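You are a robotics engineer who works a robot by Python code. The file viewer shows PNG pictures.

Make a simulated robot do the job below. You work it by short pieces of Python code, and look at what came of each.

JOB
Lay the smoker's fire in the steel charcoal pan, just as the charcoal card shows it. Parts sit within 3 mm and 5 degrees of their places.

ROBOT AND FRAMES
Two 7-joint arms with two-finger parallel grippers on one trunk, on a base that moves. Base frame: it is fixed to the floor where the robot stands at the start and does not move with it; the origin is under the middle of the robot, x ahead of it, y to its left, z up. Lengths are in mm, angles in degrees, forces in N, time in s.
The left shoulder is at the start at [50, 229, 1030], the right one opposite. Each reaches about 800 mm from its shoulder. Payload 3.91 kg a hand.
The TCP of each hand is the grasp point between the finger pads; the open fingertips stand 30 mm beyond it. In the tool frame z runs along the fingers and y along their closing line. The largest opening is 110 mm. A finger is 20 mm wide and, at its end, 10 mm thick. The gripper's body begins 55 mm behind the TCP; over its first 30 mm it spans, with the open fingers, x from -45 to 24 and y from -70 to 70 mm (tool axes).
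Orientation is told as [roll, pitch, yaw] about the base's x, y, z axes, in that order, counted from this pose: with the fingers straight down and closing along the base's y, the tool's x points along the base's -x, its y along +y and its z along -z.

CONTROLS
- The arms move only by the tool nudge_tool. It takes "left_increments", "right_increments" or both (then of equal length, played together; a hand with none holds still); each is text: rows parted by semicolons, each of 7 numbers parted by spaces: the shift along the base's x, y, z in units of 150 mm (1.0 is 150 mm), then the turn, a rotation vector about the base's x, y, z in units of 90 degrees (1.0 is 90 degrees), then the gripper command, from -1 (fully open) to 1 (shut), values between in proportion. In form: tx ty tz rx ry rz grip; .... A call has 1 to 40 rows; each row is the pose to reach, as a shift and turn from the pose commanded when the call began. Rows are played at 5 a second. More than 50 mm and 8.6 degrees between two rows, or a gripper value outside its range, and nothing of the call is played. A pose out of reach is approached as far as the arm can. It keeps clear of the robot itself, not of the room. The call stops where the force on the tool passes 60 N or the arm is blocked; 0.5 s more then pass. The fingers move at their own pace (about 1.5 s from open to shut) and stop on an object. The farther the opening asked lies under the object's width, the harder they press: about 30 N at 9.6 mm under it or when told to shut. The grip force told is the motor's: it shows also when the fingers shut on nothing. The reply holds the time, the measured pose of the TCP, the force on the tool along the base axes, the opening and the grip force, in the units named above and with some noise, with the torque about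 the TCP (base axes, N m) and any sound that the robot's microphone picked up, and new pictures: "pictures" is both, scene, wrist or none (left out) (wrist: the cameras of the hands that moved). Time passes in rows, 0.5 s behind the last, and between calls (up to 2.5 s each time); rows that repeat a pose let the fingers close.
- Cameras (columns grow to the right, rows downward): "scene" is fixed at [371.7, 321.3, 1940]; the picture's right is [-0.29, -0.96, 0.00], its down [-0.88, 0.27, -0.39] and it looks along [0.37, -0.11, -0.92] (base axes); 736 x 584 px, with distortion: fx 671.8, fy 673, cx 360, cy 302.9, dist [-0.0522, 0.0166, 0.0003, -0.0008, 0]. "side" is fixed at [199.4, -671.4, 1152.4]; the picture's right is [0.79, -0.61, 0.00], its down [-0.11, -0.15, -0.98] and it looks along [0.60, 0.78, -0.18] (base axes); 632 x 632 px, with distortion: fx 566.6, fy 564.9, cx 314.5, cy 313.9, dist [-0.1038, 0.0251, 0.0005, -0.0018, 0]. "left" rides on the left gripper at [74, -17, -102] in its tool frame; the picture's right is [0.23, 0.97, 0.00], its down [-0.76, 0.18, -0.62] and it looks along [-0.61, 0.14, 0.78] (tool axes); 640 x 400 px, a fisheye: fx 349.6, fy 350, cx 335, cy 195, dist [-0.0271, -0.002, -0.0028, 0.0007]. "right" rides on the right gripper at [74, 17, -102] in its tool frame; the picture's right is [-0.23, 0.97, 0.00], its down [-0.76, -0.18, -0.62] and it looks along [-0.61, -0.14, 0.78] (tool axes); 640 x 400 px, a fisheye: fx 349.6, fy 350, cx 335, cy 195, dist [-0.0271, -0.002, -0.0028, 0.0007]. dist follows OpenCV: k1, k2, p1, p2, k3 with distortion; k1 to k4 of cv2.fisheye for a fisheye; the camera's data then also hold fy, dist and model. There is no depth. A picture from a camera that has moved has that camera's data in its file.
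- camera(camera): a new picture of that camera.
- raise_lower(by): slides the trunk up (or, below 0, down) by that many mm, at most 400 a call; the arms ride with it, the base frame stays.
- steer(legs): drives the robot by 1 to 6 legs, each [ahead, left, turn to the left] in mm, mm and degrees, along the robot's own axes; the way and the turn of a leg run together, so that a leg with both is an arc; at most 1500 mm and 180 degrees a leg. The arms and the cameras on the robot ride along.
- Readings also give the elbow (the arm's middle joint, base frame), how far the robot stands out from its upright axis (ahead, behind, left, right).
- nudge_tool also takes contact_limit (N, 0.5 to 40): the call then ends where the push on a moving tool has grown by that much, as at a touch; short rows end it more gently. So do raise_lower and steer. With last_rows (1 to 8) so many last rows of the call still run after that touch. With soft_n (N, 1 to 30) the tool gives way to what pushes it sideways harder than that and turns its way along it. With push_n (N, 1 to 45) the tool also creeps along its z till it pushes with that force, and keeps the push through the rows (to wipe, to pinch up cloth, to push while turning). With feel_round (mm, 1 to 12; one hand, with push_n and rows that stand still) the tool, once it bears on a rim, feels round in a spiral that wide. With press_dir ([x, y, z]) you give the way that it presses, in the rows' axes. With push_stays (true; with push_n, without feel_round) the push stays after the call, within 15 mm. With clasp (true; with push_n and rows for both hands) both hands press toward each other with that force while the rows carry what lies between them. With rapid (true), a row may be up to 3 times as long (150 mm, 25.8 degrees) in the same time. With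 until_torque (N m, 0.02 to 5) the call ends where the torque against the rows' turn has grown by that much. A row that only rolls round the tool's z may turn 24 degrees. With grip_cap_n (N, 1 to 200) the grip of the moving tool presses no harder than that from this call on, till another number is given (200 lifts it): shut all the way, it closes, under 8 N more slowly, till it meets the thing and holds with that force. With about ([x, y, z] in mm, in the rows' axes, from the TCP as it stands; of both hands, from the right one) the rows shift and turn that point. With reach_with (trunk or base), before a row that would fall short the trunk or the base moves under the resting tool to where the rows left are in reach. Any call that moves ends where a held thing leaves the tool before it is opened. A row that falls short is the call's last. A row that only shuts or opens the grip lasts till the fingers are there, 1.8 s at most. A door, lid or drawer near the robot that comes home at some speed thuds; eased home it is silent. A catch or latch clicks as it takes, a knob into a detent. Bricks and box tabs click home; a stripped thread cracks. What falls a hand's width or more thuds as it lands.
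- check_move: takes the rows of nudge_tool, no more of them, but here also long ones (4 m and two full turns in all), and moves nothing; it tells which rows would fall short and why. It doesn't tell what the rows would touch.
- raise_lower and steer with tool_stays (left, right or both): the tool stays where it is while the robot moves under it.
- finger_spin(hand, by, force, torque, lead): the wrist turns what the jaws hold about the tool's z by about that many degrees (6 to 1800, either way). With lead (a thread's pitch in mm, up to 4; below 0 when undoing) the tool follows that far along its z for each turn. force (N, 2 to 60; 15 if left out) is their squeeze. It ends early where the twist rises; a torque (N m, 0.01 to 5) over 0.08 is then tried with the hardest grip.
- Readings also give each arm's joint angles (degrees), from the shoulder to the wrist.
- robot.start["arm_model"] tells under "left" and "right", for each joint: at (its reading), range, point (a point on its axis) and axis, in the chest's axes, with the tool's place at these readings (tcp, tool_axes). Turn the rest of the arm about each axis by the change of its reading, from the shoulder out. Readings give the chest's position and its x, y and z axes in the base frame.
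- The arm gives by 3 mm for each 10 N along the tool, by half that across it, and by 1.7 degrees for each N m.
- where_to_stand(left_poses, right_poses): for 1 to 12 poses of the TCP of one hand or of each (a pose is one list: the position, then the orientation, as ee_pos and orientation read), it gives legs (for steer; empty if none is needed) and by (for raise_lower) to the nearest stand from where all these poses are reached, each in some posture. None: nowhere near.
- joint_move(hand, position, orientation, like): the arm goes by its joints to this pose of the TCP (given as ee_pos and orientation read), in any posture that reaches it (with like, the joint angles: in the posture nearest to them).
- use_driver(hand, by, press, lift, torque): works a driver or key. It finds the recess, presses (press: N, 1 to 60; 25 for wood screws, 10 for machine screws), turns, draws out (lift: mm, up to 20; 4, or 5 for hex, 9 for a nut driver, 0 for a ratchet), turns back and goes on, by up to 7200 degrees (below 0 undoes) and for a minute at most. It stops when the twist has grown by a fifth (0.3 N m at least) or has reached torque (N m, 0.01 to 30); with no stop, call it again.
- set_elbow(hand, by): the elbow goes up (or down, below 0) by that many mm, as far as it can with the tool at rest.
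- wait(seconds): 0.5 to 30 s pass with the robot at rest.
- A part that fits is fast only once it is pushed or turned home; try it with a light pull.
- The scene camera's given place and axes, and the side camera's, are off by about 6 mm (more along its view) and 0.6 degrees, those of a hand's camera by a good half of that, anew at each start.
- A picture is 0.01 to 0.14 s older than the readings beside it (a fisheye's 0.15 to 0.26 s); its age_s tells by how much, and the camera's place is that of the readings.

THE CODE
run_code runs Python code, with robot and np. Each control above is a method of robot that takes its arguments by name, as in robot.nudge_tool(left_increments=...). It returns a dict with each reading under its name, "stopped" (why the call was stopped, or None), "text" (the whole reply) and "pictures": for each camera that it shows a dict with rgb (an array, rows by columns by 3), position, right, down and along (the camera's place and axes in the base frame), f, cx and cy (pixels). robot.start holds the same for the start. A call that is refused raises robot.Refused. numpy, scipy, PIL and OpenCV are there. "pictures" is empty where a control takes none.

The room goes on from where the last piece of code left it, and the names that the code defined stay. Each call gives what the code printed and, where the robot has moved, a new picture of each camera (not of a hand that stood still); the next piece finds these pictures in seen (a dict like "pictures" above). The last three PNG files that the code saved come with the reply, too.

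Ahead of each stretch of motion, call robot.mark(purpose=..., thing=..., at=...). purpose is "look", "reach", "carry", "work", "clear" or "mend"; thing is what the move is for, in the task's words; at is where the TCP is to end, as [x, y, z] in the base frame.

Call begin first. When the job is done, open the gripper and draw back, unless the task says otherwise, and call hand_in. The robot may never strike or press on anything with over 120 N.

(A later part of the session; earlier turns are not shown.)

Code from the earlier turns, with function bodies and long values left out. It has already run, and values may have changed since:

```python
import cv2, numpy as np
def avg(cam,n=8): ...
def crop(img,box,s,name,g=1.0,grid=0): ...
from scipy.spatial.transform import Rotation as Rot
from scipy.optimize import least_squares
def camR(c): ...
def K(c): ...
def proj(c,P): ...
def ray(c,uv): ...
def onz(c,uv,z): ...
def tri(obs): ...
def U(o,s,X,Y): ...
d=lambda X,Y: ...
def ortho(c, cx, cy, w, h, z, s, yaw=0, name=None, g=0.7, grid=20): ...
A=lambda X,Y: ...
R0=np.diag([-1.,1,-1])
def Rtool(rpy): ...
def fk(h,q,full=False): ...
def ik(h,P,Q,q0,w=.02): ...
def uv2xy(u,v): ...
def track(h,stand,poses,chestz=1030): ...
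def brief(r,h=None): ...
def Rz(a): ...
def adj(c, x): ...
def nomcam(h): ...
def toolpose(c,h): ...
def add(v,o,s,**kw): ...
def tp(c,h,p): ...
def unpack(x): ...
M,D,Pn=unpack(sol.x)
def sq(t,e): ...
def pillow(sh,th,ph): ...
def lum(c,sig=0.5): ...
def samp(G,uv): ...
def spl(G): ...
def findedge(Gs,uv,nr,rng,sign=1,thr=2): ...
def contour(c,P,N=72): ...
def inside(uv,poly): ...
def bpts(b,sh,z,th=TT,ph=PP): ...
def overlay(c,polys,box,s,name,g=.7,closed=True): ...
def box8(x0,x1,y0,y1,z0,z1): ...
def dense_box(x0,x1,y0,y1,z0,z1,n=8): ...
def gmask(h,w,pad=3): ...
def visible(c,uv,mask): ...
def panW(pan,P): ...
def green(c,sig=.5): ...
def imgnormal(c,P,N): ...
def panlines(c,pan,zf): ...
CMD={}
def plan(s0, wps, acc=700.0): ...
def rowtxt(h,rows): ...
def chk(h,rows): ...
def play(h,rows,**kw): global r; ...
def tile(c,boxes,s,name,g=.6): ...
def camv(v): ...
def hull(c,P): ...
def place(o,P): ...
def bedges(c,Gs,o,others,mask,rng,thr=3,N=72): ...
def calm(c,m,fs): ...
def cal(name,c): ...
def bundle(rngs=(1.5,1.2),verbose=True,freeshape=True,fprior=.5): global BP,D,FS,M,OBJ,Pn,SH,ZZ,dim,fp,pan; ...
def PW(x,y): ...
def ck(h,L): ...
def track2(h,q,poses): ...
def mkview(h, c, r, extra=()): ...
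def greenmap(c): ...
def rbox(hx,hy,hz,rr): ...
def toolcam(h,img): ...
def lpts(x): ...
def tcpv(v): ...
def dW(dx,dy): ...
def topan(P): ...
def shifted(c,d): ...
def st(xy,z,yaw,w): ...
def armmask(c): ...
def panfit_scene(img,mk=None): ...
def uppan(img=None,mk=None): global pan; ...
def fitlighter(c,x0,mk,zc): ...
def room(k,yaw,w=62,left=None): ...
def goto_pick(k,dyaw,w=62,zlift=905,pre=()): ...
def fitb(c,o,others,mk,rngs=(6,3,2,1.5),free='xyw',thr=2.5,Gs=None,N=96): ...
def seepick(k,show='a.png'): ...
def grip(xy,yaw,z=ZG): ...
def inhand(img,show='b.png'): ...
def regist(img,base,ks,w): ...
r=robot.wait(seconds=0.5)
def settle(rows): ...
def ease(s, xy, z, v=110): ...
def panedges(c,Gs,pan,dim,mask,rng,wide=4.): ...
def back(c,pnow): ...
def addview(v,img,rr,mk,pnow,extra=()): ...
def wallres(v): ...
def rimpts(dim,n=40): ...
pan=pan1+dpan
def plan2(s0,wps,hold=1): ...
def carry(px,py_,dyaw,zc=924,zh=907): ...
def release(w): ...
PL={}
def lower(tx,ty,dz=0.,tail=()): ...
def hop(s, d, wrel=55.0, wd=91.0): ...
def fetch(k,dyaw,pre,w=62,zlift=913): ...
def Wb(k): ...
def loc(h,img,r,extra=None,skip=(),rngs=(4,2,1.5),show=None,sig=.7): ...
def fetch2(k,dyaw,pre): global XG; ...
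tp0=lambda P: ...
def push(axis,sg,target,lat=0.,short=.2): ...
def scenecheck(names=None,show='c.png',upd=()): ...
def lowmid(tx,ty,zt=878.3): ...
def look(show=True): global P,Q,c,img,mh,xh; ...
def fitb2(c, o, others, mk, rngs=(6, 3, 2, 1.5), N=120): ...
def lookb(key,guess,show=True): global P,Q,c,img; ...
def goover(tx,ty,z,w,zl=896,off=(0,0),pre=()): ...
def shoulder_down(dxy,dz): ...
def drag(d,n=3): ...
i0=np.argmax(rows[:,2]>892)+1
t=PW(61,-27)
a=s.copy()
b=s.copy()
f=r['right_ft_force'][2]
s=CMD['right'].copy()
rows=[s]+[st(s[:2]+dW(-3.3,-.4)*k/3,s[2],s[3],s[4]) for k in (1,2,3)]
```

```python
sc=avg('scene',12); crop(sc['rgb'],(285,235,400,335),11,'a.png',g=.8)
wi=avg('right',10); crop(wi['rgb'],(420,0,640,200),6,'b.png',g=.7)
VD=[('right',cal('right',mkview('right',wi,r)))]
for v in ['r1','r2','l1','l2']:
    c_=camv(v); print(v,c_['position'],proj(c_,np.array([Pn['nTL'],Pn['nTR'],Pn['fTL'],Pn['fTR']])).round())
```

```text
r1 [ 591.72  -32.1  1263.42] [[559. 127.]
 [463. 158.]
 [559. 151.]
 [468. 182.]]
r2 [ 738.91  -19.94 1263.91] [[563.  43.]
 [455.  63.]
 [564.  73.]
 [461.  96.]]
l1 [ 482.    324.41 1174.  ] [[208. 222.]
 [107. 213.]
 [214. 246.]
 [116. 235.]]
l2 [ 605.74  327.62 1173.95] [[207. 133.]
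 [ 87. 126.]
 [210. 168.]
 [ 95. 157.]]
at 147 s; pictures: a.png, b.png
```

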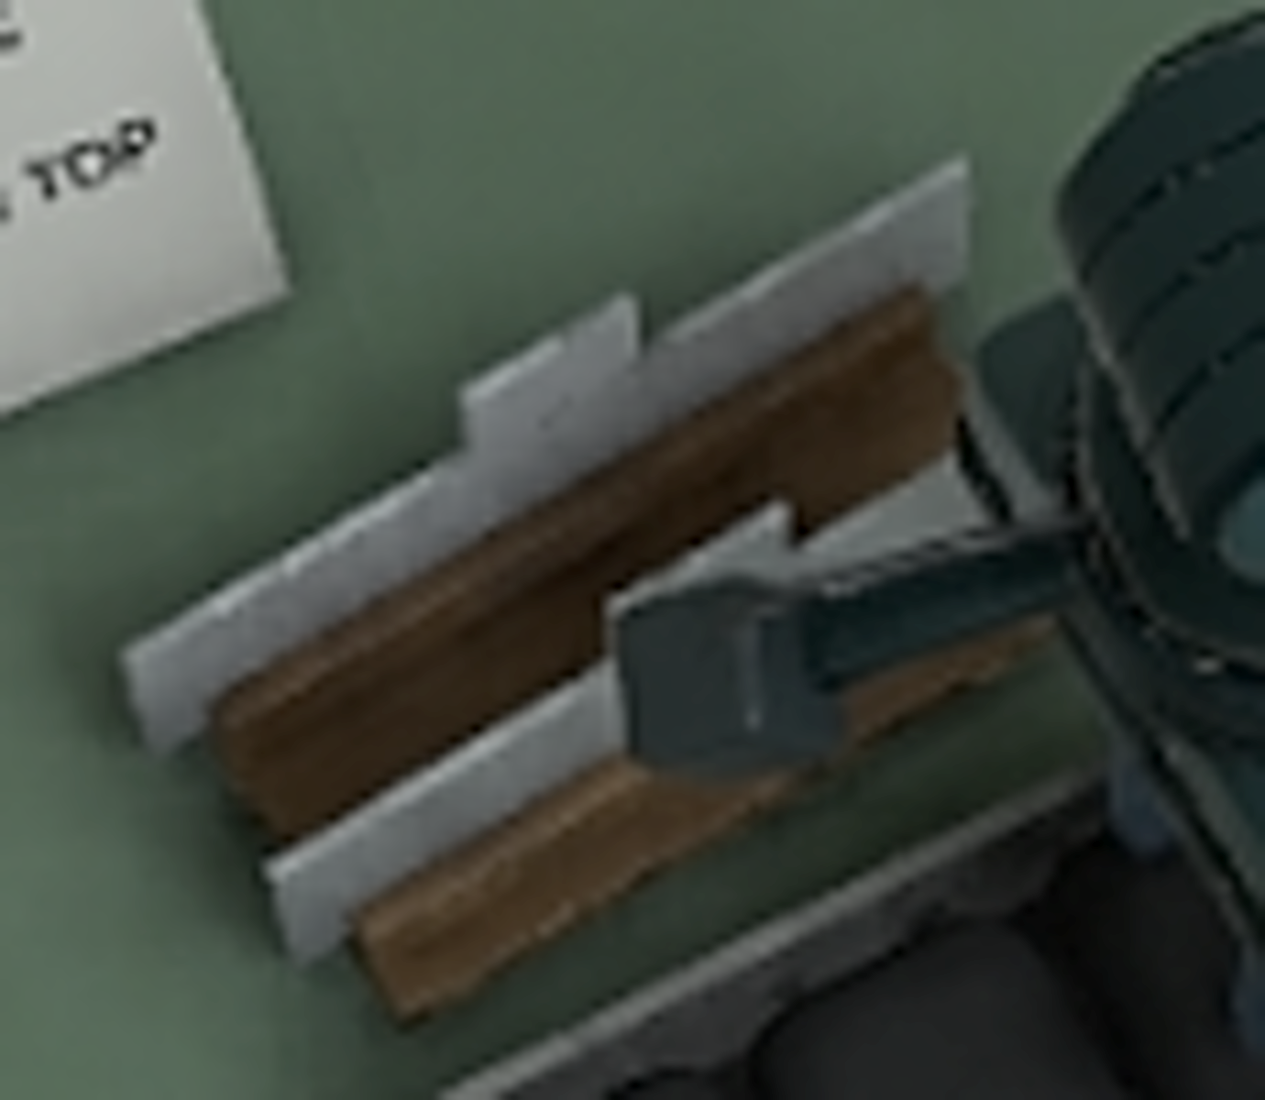

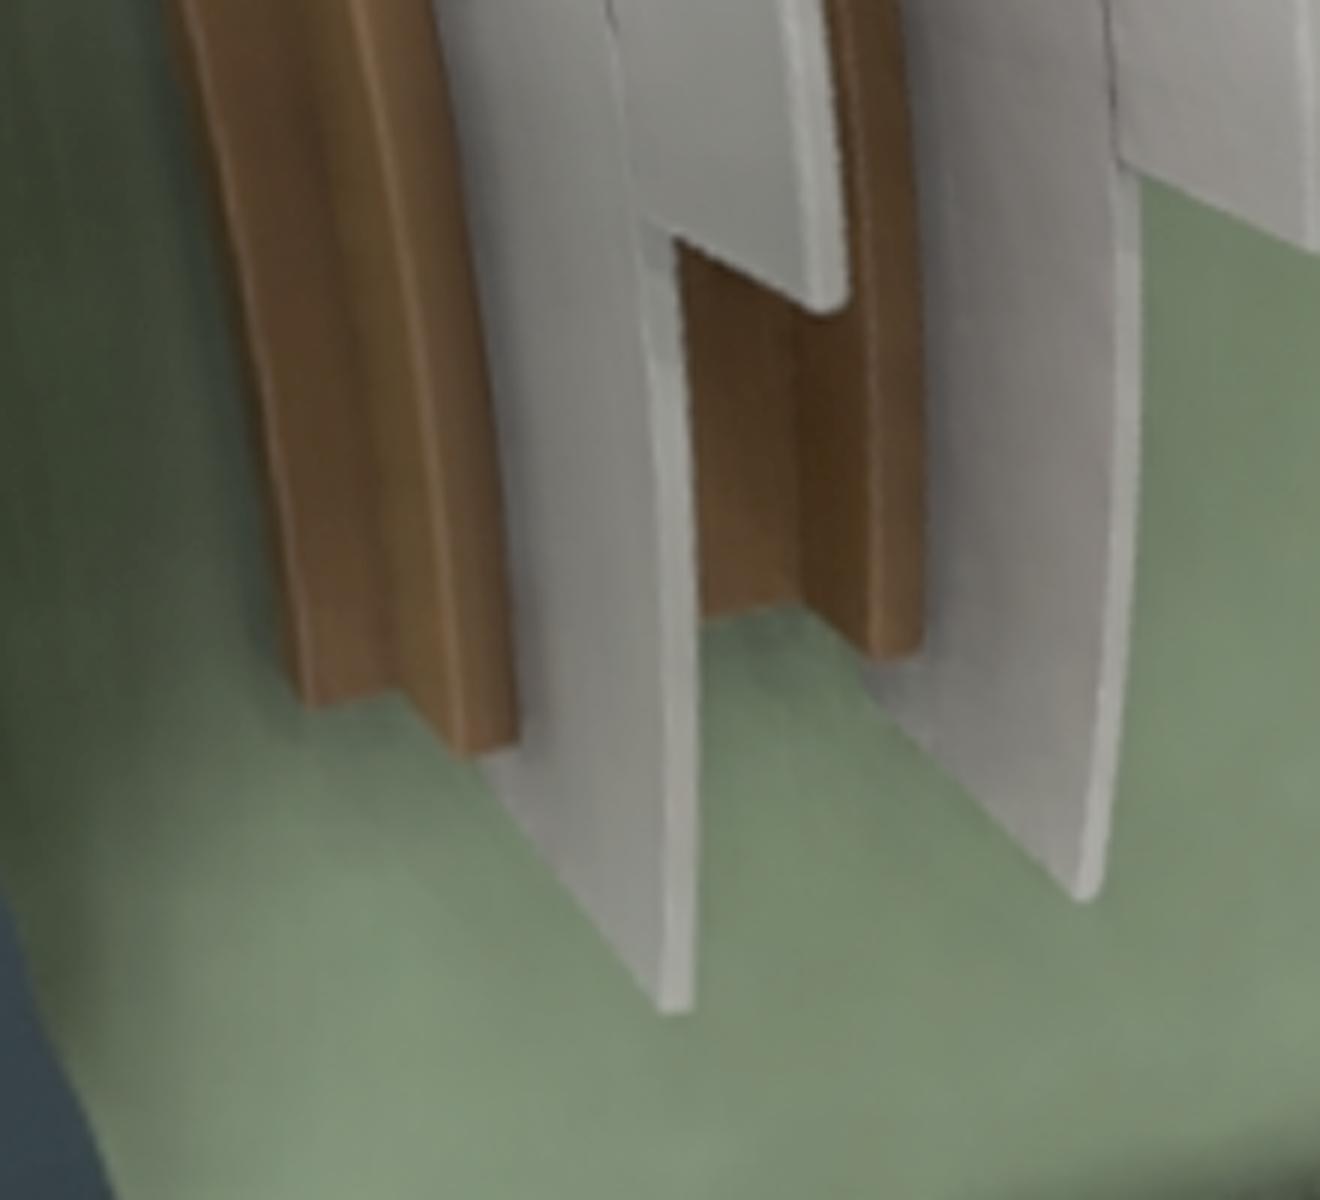

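```python
def dboxes(D):
    L,T,H,Wt,Ht=D; return [np.array([[-T/2,-L/2,-H],[T/2,L/2,0]]),np.array([[-T/2,-Wt/2,0],[T/2,Wt/2,Ht]])]
def dR(p): return Rz(p[3])@Rot.from_euler('xy',[p[4],p[5]],degrees=True).as_matrix()
def rayhit(o,Pts,b,eps=.3):
    d=Pts-o
    with np.errstate(divide='ignore',invalid='ignore'):
        t0=(b[0]+eps-o)/d; t1=(b[1]-eps-o)/d
    lo=np.minimum(t0,t1).max(1); hi=np.maximum(t0,t1).min(1); return (lo<hi)&(lo<.995)&(hi>0)
def dsamples(cpos,R,t,D,step=3.,crease=False):
    # silhouette samples as (box index, unit coords in -1..1), edge direction, outward direction
    o=(cpos-t)@R; B=dboxes(D); out=[]
    for bi,b in enumerate(B):
        cen=b.mean(0); hs=(b[1]-b[0])/2
        for ax in range(3):
            a1,a2=[k for k in range(3) if k!=ax]
            for s1 in(-1,1):
                for s2 in(-1,1):
                    f1=s1*(o[a1]-cen[a1])>hs[a1]; f2=s2*(o[a2]-cen[a2])>hs[a2]
                    if not(f1!=f2 or (crease and f1 and f2)): continue
                    n=max(1,int(2*hs[ax]/step)); u=np.zeros((n,3)); u[:,ax]=(np.linspace(-1,1,n+2)[1:-1]); u[:,a1]=s1; u[:,a2]=s2
                    Pl=cen+u*hs; keep=~rayhit(o,Pl,B[1-bi],-.6)
                    if bi==1: keep&=Pl[:,2]>1
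                    else: keep&=~((Pl[:,2]>-.01)&(np.abs(Pl[:,1])<D[3]/2+1))
                    nn=np.zeros(3); nn[a1]=s1; nn[a2]=s2; dd=np.eye(3)[ax]
                    for q in u[keep]: out.append(np.r_[bi,q,dd,nn])
    return np.array(out)
def dpts(Sm,D):
    B=dboxes(D); cen=np.array([b.mean(0) for b in B]); hs=np.array([(b[1]-b[0])/2 for b in B]); i=Sm[:,0].astype(int); return cen[i]+Sm[:,1:4]*hs[i]
def dedges(c,Gs,R,t,D,rng,mask=None,zmin=-99,occ=(),thr=3,step=3.,sign=-1):
    Sm=dsamples(c['position'],R,t,D,step); Pl=dpts(Sm,D); Pw=Pl@R.T+t; p=proj(c,Pw); tg=proj(c,Pw+.5*Sm[:,4:7]@R.T)-p; tg/=np.linalg.norm(tg,axis=1)[:,None]
    nr=np.c_[-tg[:,1],tg[:,0]]; nr*=np.sign(np.sum((proj(c,Pw+.5*Sm[:,7:10]@R.T)-p)*nr,1))[:,None]
    keep=visible(c,p,mask if mask is not None else np.zeros(c['rgb'].shape[:2],np.uint8))&(((Pl[:,2]>zmin)|(np.abs(Pl[:,1])>68)))
    for (R2,t2,b) in occ: keep&=~rayhit((c['position']-t2)@R2,(Pw-t2)@R2,b,-1.5)
    e,ok,g=findedge(Gs,p,nr,rng,sign,thr); ok&=keep
    return Sm[ok],e[ok],nr[ok]
D=np.array([161.,3,40,32,21]); DV={'n':np.array([830.7,196.8,867.2,16.3,0,0]),'f':np.array([873.1,209.2,867.3,16.4,0,0])}
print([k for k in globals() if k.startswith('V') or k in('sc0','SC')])
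views=[(cal('scene',sc),armmask(cal('scene',sc))),(VD[0][1],gmask('right',29))]+[(camv(v),None) for v in('sc','r1','r2','l1','l2')]
GS=[spl(lum(c_)) for c_,_ in views]
def rackocc(k):
    p=DV[k]; return [(dR(p),p[:3],np.array([[-9,-65,-45],[-2,65,-22.]]))]
for rng in(3,2,1.5):
    E=[(vi,k,dedges(c_,GS[vi],dR(DV[k]),DV[k][:3],D,rng*(1.5 if vi==1 else .8),mk,-15,rackocc(k)+[(dR(DV[q]),DV[q][:3],b) for q in DV if q!=k for b in dboxes(D)])) for vi,(c_,mk) in enumerate(views) for k in DV]
    def res(x):
        Dn=x[:5]; Pp={'n':x[5:11],'f':x[11:17]}; dv=x[17:].reshape(-1,3); o=[]
        for vi,k,(Sm,e,nr) in E:
            if len(Sm): o.append(np.sum((proj(shifted(views[vi][0],dv[vi]),dpts(Sm,Dn)@dR(Pp[k]).T+Pp[k][:3])-e)*nr,1))
        return np.r_[np.concatenate(o),(dv/np.array([.15,.3,.15,.6,.6,.6,.6])[:,None]).ravel(),(Dn[1]-3)*3,x[[9,15]]*5,x[[10,16]]*.5]
    so=least_squares(res,np.r_[D,DV['n'],DV['f'],np.zeros(21)],loss='soft_l1',f_scale=.4); x=so.x; D=x[:5]; DV={'n':x[5:11],'f':x[11:17]}
    print(D,DV,[len(q[2][0]) for q in E],np.median(np.abs(so.fun)))
print(x[17:].reshape(-1,3))
def dcon(c,R,t,D,step=1.5): Sm=dsamples(c['position'],R,t,D,step,True); return proj(c,dpts(Sm,D)@R.T+t)
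overlay(shifted(views[1][0],x[20:23]),[dcon(shifted(views[1][0],x[20:23]),dR(p),p[:3],D) for p in DV.values()],(420,0,640,200),6,'a.png')
overlay(views[2][0],[dcon(views[2][0],dR(p),p[:3],D) for p in DV.values()],(285,235,400,335),11,'b.png')
```

```text
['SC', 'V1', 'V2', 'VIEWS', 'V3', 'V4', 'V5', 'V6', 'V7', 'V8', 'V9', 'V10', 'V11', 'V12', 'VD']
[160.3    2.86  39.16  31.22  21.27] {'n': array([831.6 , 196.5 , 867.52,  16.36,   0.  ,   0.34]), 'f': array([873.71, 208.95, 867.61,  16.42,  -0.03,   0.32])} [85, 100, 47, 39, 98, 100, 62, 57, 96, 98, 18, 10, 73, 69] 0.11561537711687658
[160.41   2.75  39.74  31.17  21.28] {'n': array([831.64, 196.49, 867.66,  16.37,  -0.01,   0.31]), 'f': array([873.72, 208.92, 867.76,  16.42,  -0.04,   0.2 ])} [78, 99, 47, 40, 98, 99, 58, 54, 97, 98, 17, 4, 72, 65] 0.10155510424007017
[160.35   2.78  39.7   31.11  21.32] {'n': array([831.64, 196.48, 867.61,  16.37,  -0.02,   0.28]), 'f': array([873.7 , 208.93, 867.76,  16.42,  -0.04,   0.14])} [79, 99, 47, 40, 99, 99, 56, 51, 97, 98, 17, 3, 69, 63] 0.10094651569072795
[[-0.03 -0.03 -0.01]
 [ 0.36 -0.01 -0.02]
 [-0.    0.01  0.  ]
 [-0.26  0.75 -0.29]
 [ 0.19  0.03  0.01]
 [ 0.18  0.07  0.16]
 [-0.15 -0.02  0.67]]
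at 147 s; pictures: a.png, b.png
```

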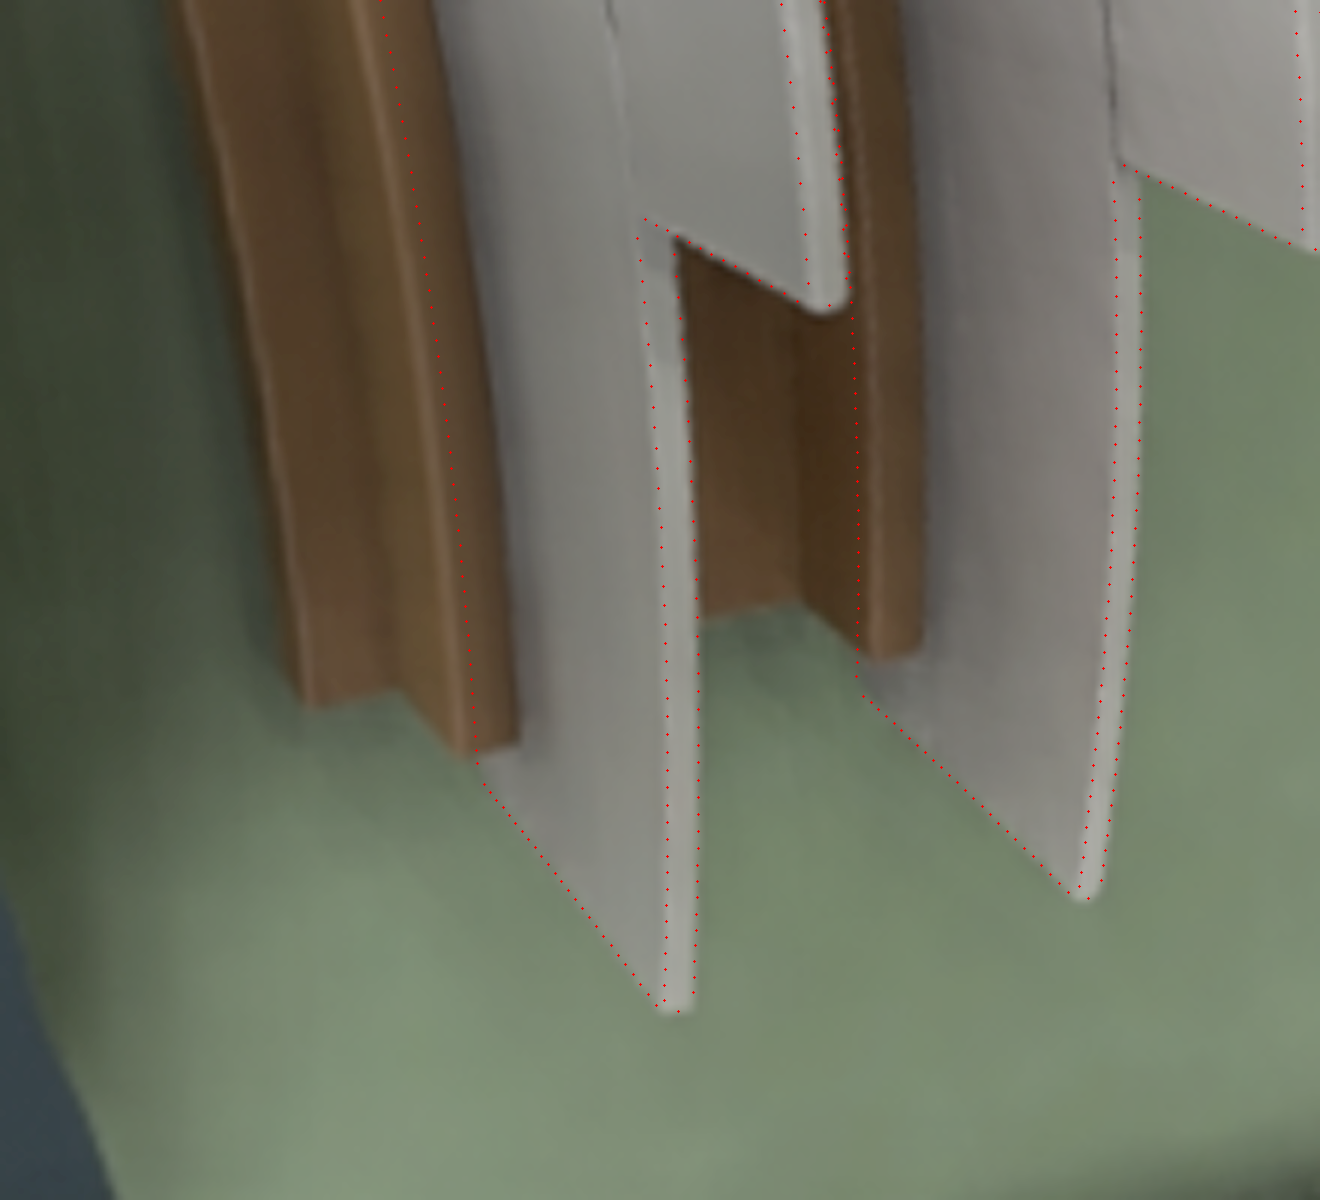

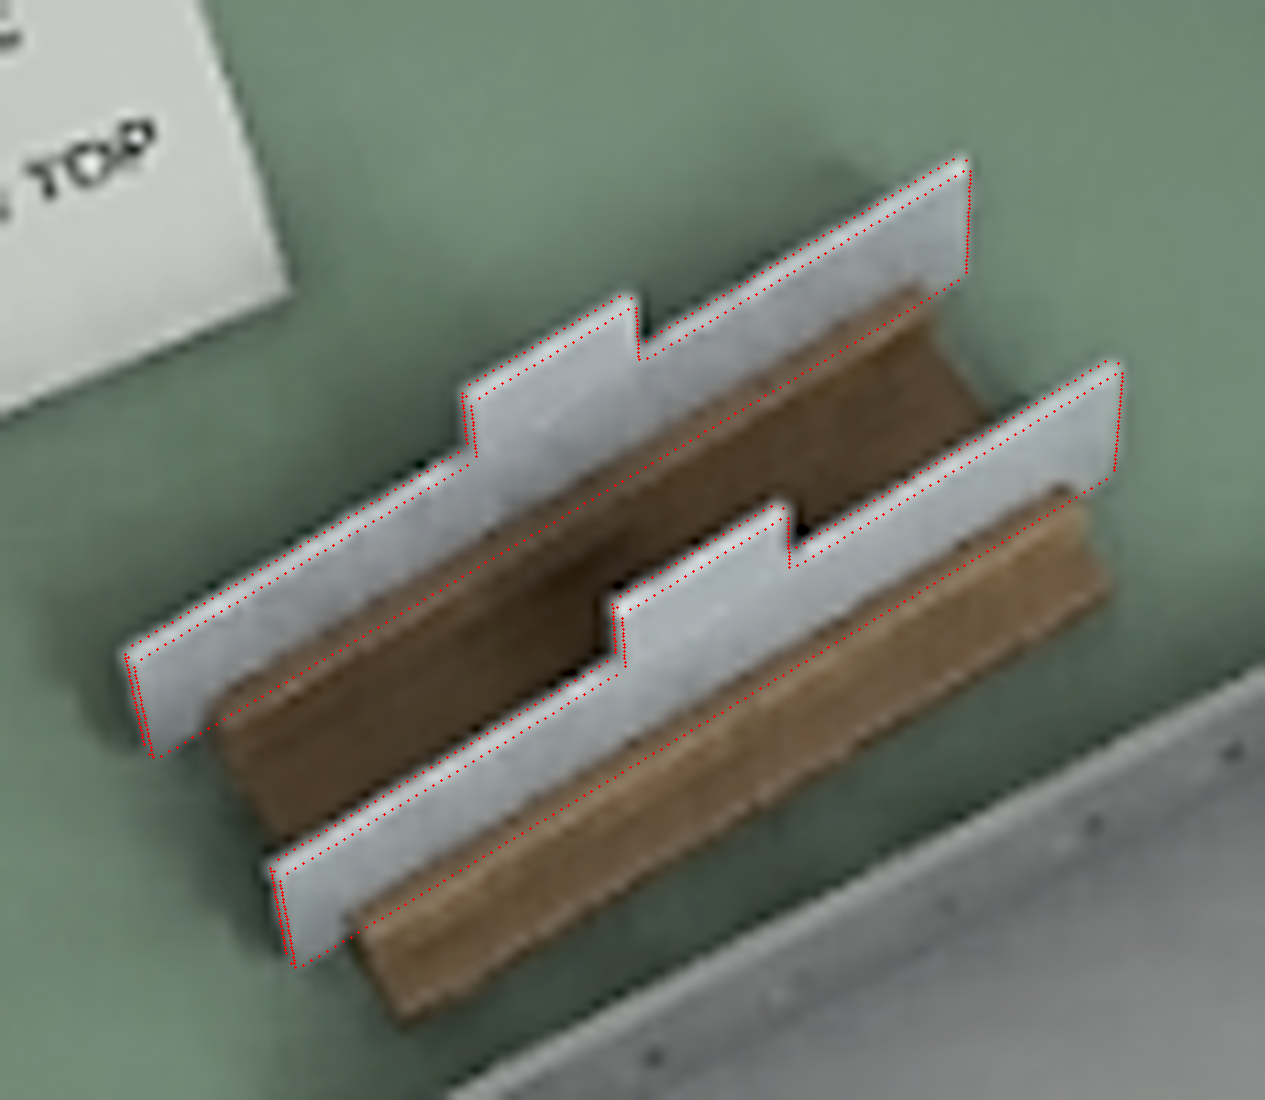

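```python
D=np.array([160.2,2.9,39.9,30.8,21.4])
def reachdiv(k,pre=(),zl=930,zg=895,w=28.5):
    p=DV[k]; pre=np.array(pre).reshape(-1,5); s=pre[-1] if len(pre) else CMD['right']; yaw=p[3]-90+.3; xy=p[:2]-[.2,.6]
    robot.mark(purpose='reach',thing='divider',at=[p[0],p[1],zg])
    rows=plan2(s,[(st(s,zl,s[3],w),130,22),(st(xy,zl,yaw,w),200,9),(st(xy,zg+1.5,yaw,w),90,0)],hold=0)
    rows=np.r_[pre,rows,[st(xy,zg,yaw,w)]*2]; print(rows); print(chk('right',rows)); play('right',rows)
s=CMD['right'].copy(); s[2]+=4
reachdiv('n',[s])
def fitdiv(c,R,t,mask,zmin=-99,occ=(),rngs=(5,3,2),sig=(2,2,2,1,1,1),sign=0,thr=3):
    Gs=spl(lum(c)); x=np.zeros(6)
    f=lambda x:(R@Rot.from_rotvec(np.radians(x[3:])).as_matrix(),t+R@x[:3])
    for rng in rngs:
        Sm,e,nr=dedges(c,Gs,*f(x),D,rng,mask,zmin,occ,thr,2.,sign); Pl=dpts(Sm,D)
        so=least_squares(lambda x:np.r_[np.sum((proj(c,Pl@f(x)[0].T+f(x)[1])-e)*nr,1),x/np.array(sig)],x,loss='soft_l1',f_scale=.5); x=so.x
    print('fitdiv',x,len(Sm),round(np.median(np.abs(so.fun)),2)); return f(x)
img=avg('right',6); c=cal('right',mkview('right',img,r)); P,Q=toolpose(mkview('right',img,r),'right')
Rd,td=fitdiv(c,dR(DV['n']),DV['n'][:3],gmask('right',28.5),-15,rackocc('n'),sig=(2,2,1,.2,.5,.5))
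print('TCP in divider frame',(P-td)@Rd,'rot',Rot.from_matrix(Rd.T@Q@R0.T).as_euler('xyz',degrees=True))
overlay(c,[dcon(c,Rd,td,D)],(160,0,520,270),4,'a.png')
```

```text
[[760.98 127.59 888.7  -77.88  28.5 ]
 [760.98 127.59 899.08 -77.88  28.5 ]
 [764.07 130.59 923.15 -77.68  28.5 ]
 [787.74 153.53 930.   -76.15  28.5 ]
 [814.29 179.25 930.   -74.44  28.5 ]
 [831.31 195.75 923.39 -73.34  28.5 ]
 [831.44 195.88 906.68 -73.33  28.5 ]
 [831.44 195.88 896.5  -73.33  28.5 ]
 [831.44 195.88 895.   -73.33  28.5 ]
 [831.44 195.88 895.   -73.33  28.5 ]]
every row is in reach
rows 10 stopped None t 149.4 | cmd [831.44 195.88 895.   -73.33  28.5 ] | read-cmd [-1.54  1.02  0.1 ] cam-cmd [-1.28  0.4   0.35] rpy [  0.03   0.11 -73.24] | w 28.3 gf 0.1 F [-0.2, 0.6, -0.1]
   TEXT ["right joints allow a turn about the tool's z of: [190.0, -150.0]"]
fitdiv [-1.38  0.62 -0.18  0.01 -0.56 -0.12] 78 0.24
TCP in divider frame [-0.   -0.06 27.79] rot [ -0.27   0.16 -89.57]
at 149 s; pictures: scene, right, side, a.png
```

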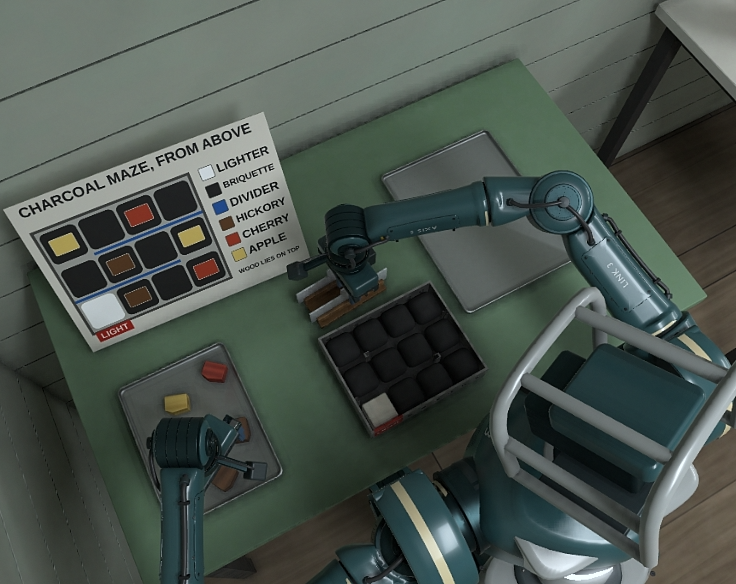

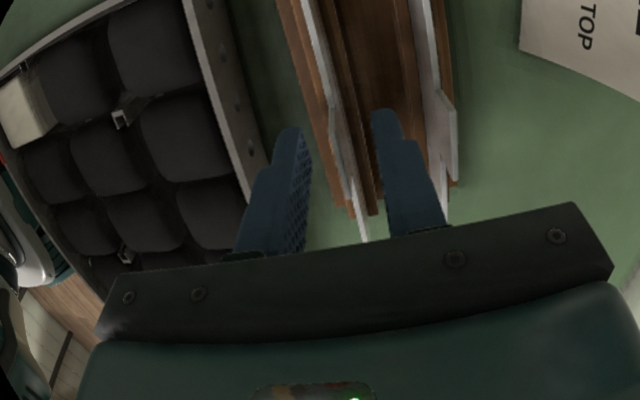

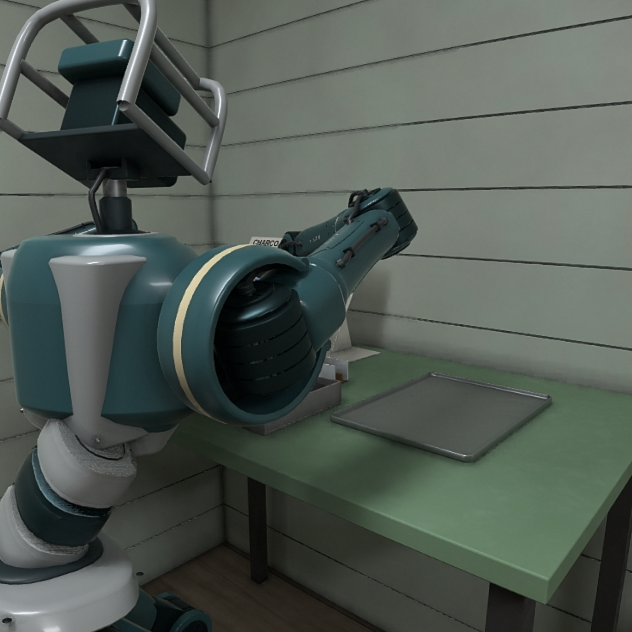

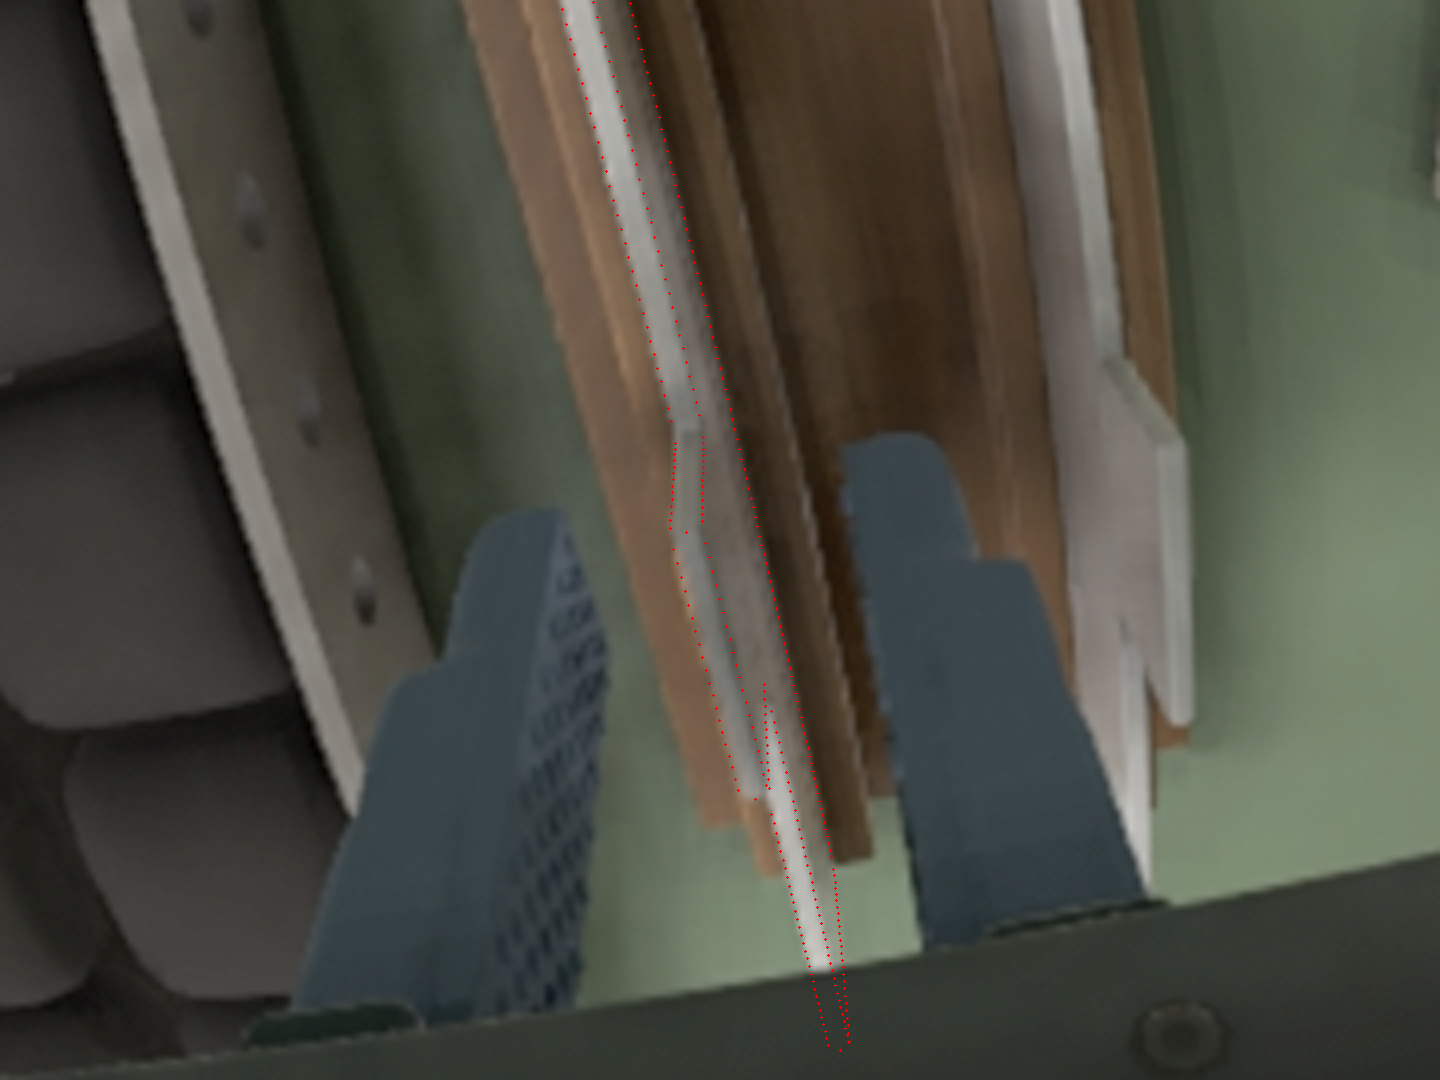

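```python
PL['F3']=[61.3,-26.8,0]
scenecheck(upd=['F3','F4','M3','N3','M4','M2'])
def fitrack(c,keys,mask,rngs=(5,3,2)):
    Gs=spl(lum(c)); d=np.zeros(3)
    for rng in rngs:
        c1=shifted(c,d); L=[]
        for k in keys:
            R=dR(DV[k]); Sm,e,nr=dedges(c1,Gs,R,DV[k][:3],D,rng,mask,-15,rackocc(k),3,1.5,0); L.append((dpts(Sm,D)@R.T+DV[k][:3],e,nr))
        Pw,e,nr=[np.concatenate([q[i] for q in L]) for i in range(3)]
        so=least_squares(lambda d:np.r_[np.sum((proj(shifted(c,d),Pw)-e)*nr,1),d/1.],d,loss='soft_l1',f_scale=.5); d=so.x
    print('rack shift',d,len(Pw),np.median(np.abs(so.fun)).round(2)); return d
d=fitrack(c,'nf',gmask('right',28.5)); Rd=dR(DV['n']); print('TCP in divider frame',(P+d-DV['n'][:3])@Rd)
overlay(shifted(c,d),[dcon(shifted(c,d),dR(p),p[:3],D) for p in DV.values()],(260,0,520,270),4.5,'a.png')
P2,Q2,c2=loc('right',img,r); print((P2-DV['n'][:3])@Rd)
```

```text
pan [696.65 142.09 860.72  12.14] change [-0.07  0.06  0.    0.03] n 276
 scene F2 [60.93 27.44] yaw -0.2 55 0.11
 scene F4 [ 59.17 -81.03] yaw 0.1 49 0.19
 scene N3 [-62.83 -27.42] yaw -0.0 27 0.09
 scene F3 [ 61.2  -27.54] yaw -0.8 54 0.12
 scene F1 [61.43 81.74] yaw 0.1 48 0.21
 scene N2 [-61.2   27.45] yaw 0.5 27 0.09
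 scene N4 [-62.02 -81.41] yaw 0.0 31 0.09
 scene M2 [-0.98 26.66] yaw 0.3 54 0.18
 scene M4 [ -0.33 -80.97] yaw 0.1 54 0.2
 scene M1 [-0.69 80.34] yaw 0.3 53 0.18
 scene M3 [  0.06 -26.3 ] yaw -1.8 52 0.13
rack shift [ 1.59 -0.2   0.81] 177 0.3
TCP in divider frame [-0.19 -0.09 28.42]
loc: rim 95 {'N2': 5, 'M1': 8} shift [ 1.47  0.56 -0.  ] in pan [143.41  25.46  34.5 ] yaw-pan -85.46
[-0.08  0.67 27.61]
at 149 s; pictures: c.png, a.png
```

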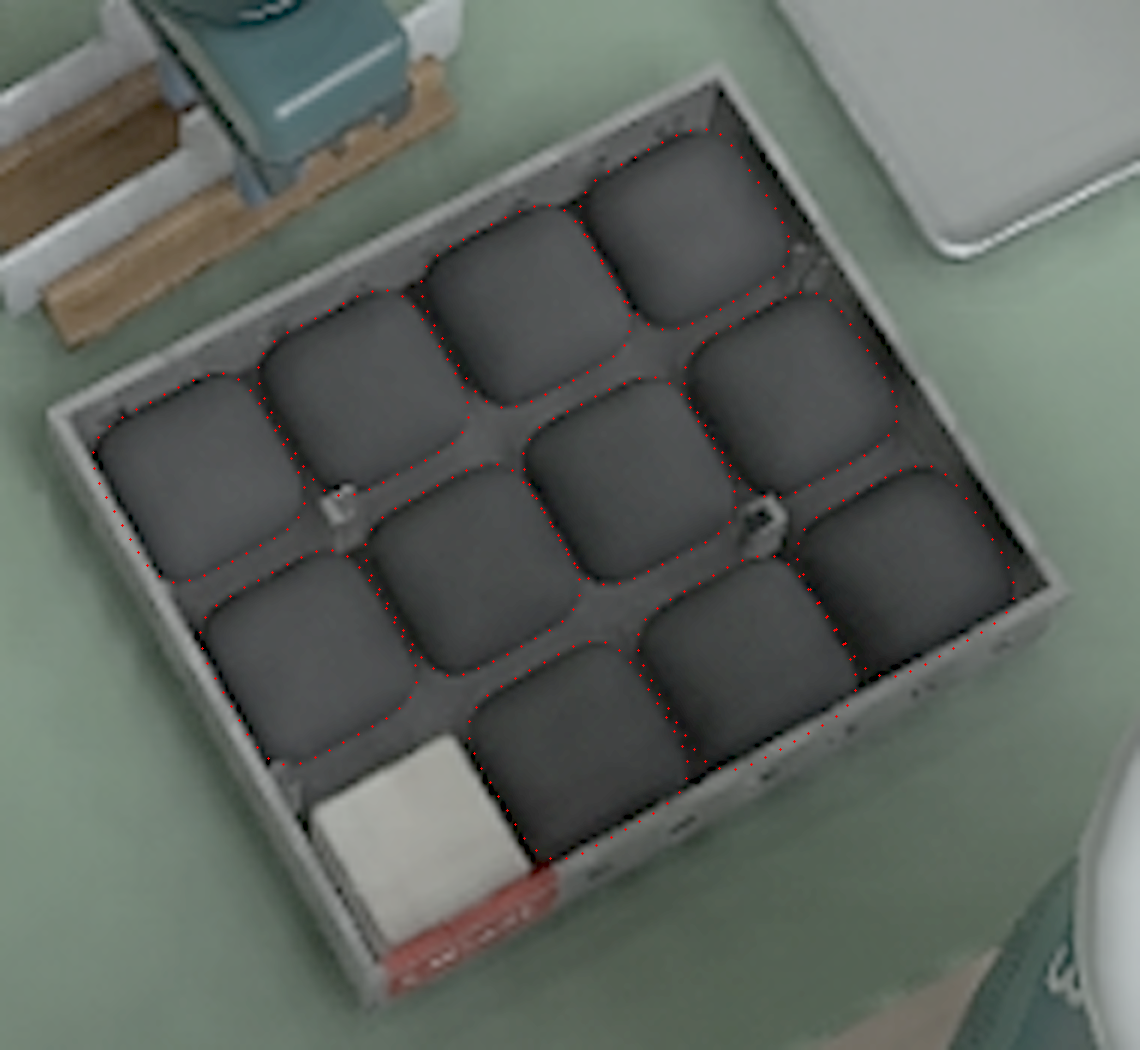

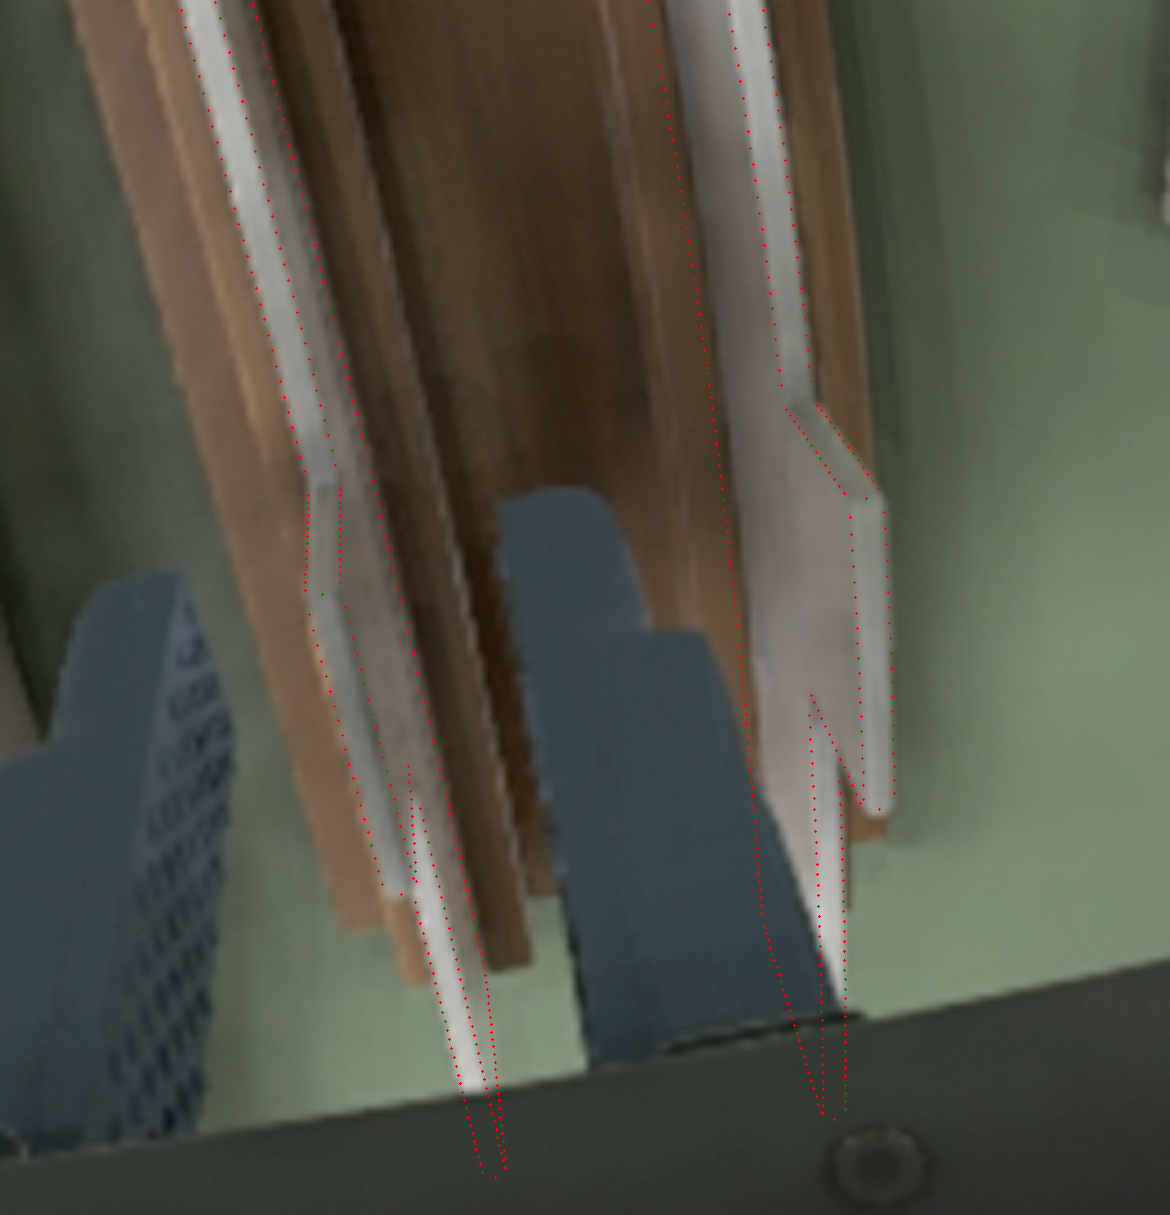

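```python
def carrydiv(px,py_,zc=942,zh=934,yawc=0.1,dxy=(0,0)):
    s=CMD['right'].copy(); s[:2]+=dxy; g=s.copy(); g[4]=0
    play('right',[g])
    if not 0.3<r['right_grip_width']<5: raise RuntimeError('grip')
    t=PW(px,py_); yaw=pan[3]-90+yawc; robot.mark(purpose='carry',thing='divider',at=[t[0],t[1],892.6])
    rows=plan2(g,[(st(g,g[2]+20,g[3],0),60,3),(st(g,zc,g[3],0),130,10),(st(t,zc,yaw,0),200,5),(st(t,zh+1,yaw,0),50,0)],hold=0)
    rows=np.r_[rows,[st(t,zh,yaw,0)]*3]; print(rows); play('right',rows)
carrydiv(-30.4,27.7)
img=avg('right',8); sc=avg('scene',10); crop(sc['rgb'],(310,270,500,445),6,'b.png',g=.55); crop(img['rgb'],(100,0,580,270),3,'a.png',g=.6)
```

```text
rows 1 stopped None t 150.4 | cmd [831.44 195.88 895.   -73.33   0.  ] | read-cmd [-1.24  1.02 -0.1 ] cam-cmd [-0.92  0.29  0.05] rpy [  0.04   0.11 -73.28] | w 2.7 gf 29.9 F [0.9, -0.7, 0.2]
   TEXT ["right joints allow a turn about the tool's z of: [190.0, -150.0]"]
[[831.44 195.88 903.36 -73.33   0.  ]
 [831.44 195.88 914.72 -73.33   0.  ]
 [830.85 195.77 936.28 -73.35   0.  ]
 [800.21 189.81 942.   -74.14   0.  ]
 [764.33 182.84 942.   -75.07   0.  ]
 [728.45 175.86 942.   -76.01   0.  ]
 [692.62 168.9  942.   -76.94   0.  ]
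 [665.88 163.7  942.   -77.63   0.  ]
 [661.11 162.77 935.   -77.76   0.  ]
 [661.11 162.77 934.   -77.76   0.  ]
 [661.11 162.77 934.   -77.76   0.  ]
 [661.11 162.77 934.   -77.76   0.  ]]
rows 12 stopped None t 153.0 | cmd [661.11 162.77 934.   -77.76   0.  ] | read-cmd [-0.41 -0.07 -0.3 ] cam-cmd [-0.36 -0.27 -0.71] rpy [ -0.    -0.07 -77.85] | w 2.7 gf 30.2 F [0.9, -0.9, -1.9]
   TEXT ["right joints allow a turn about the tool's z of: [160.0, -180.0]"]
at 153 s; pictures: scene, right, side, b.png, a.png
```

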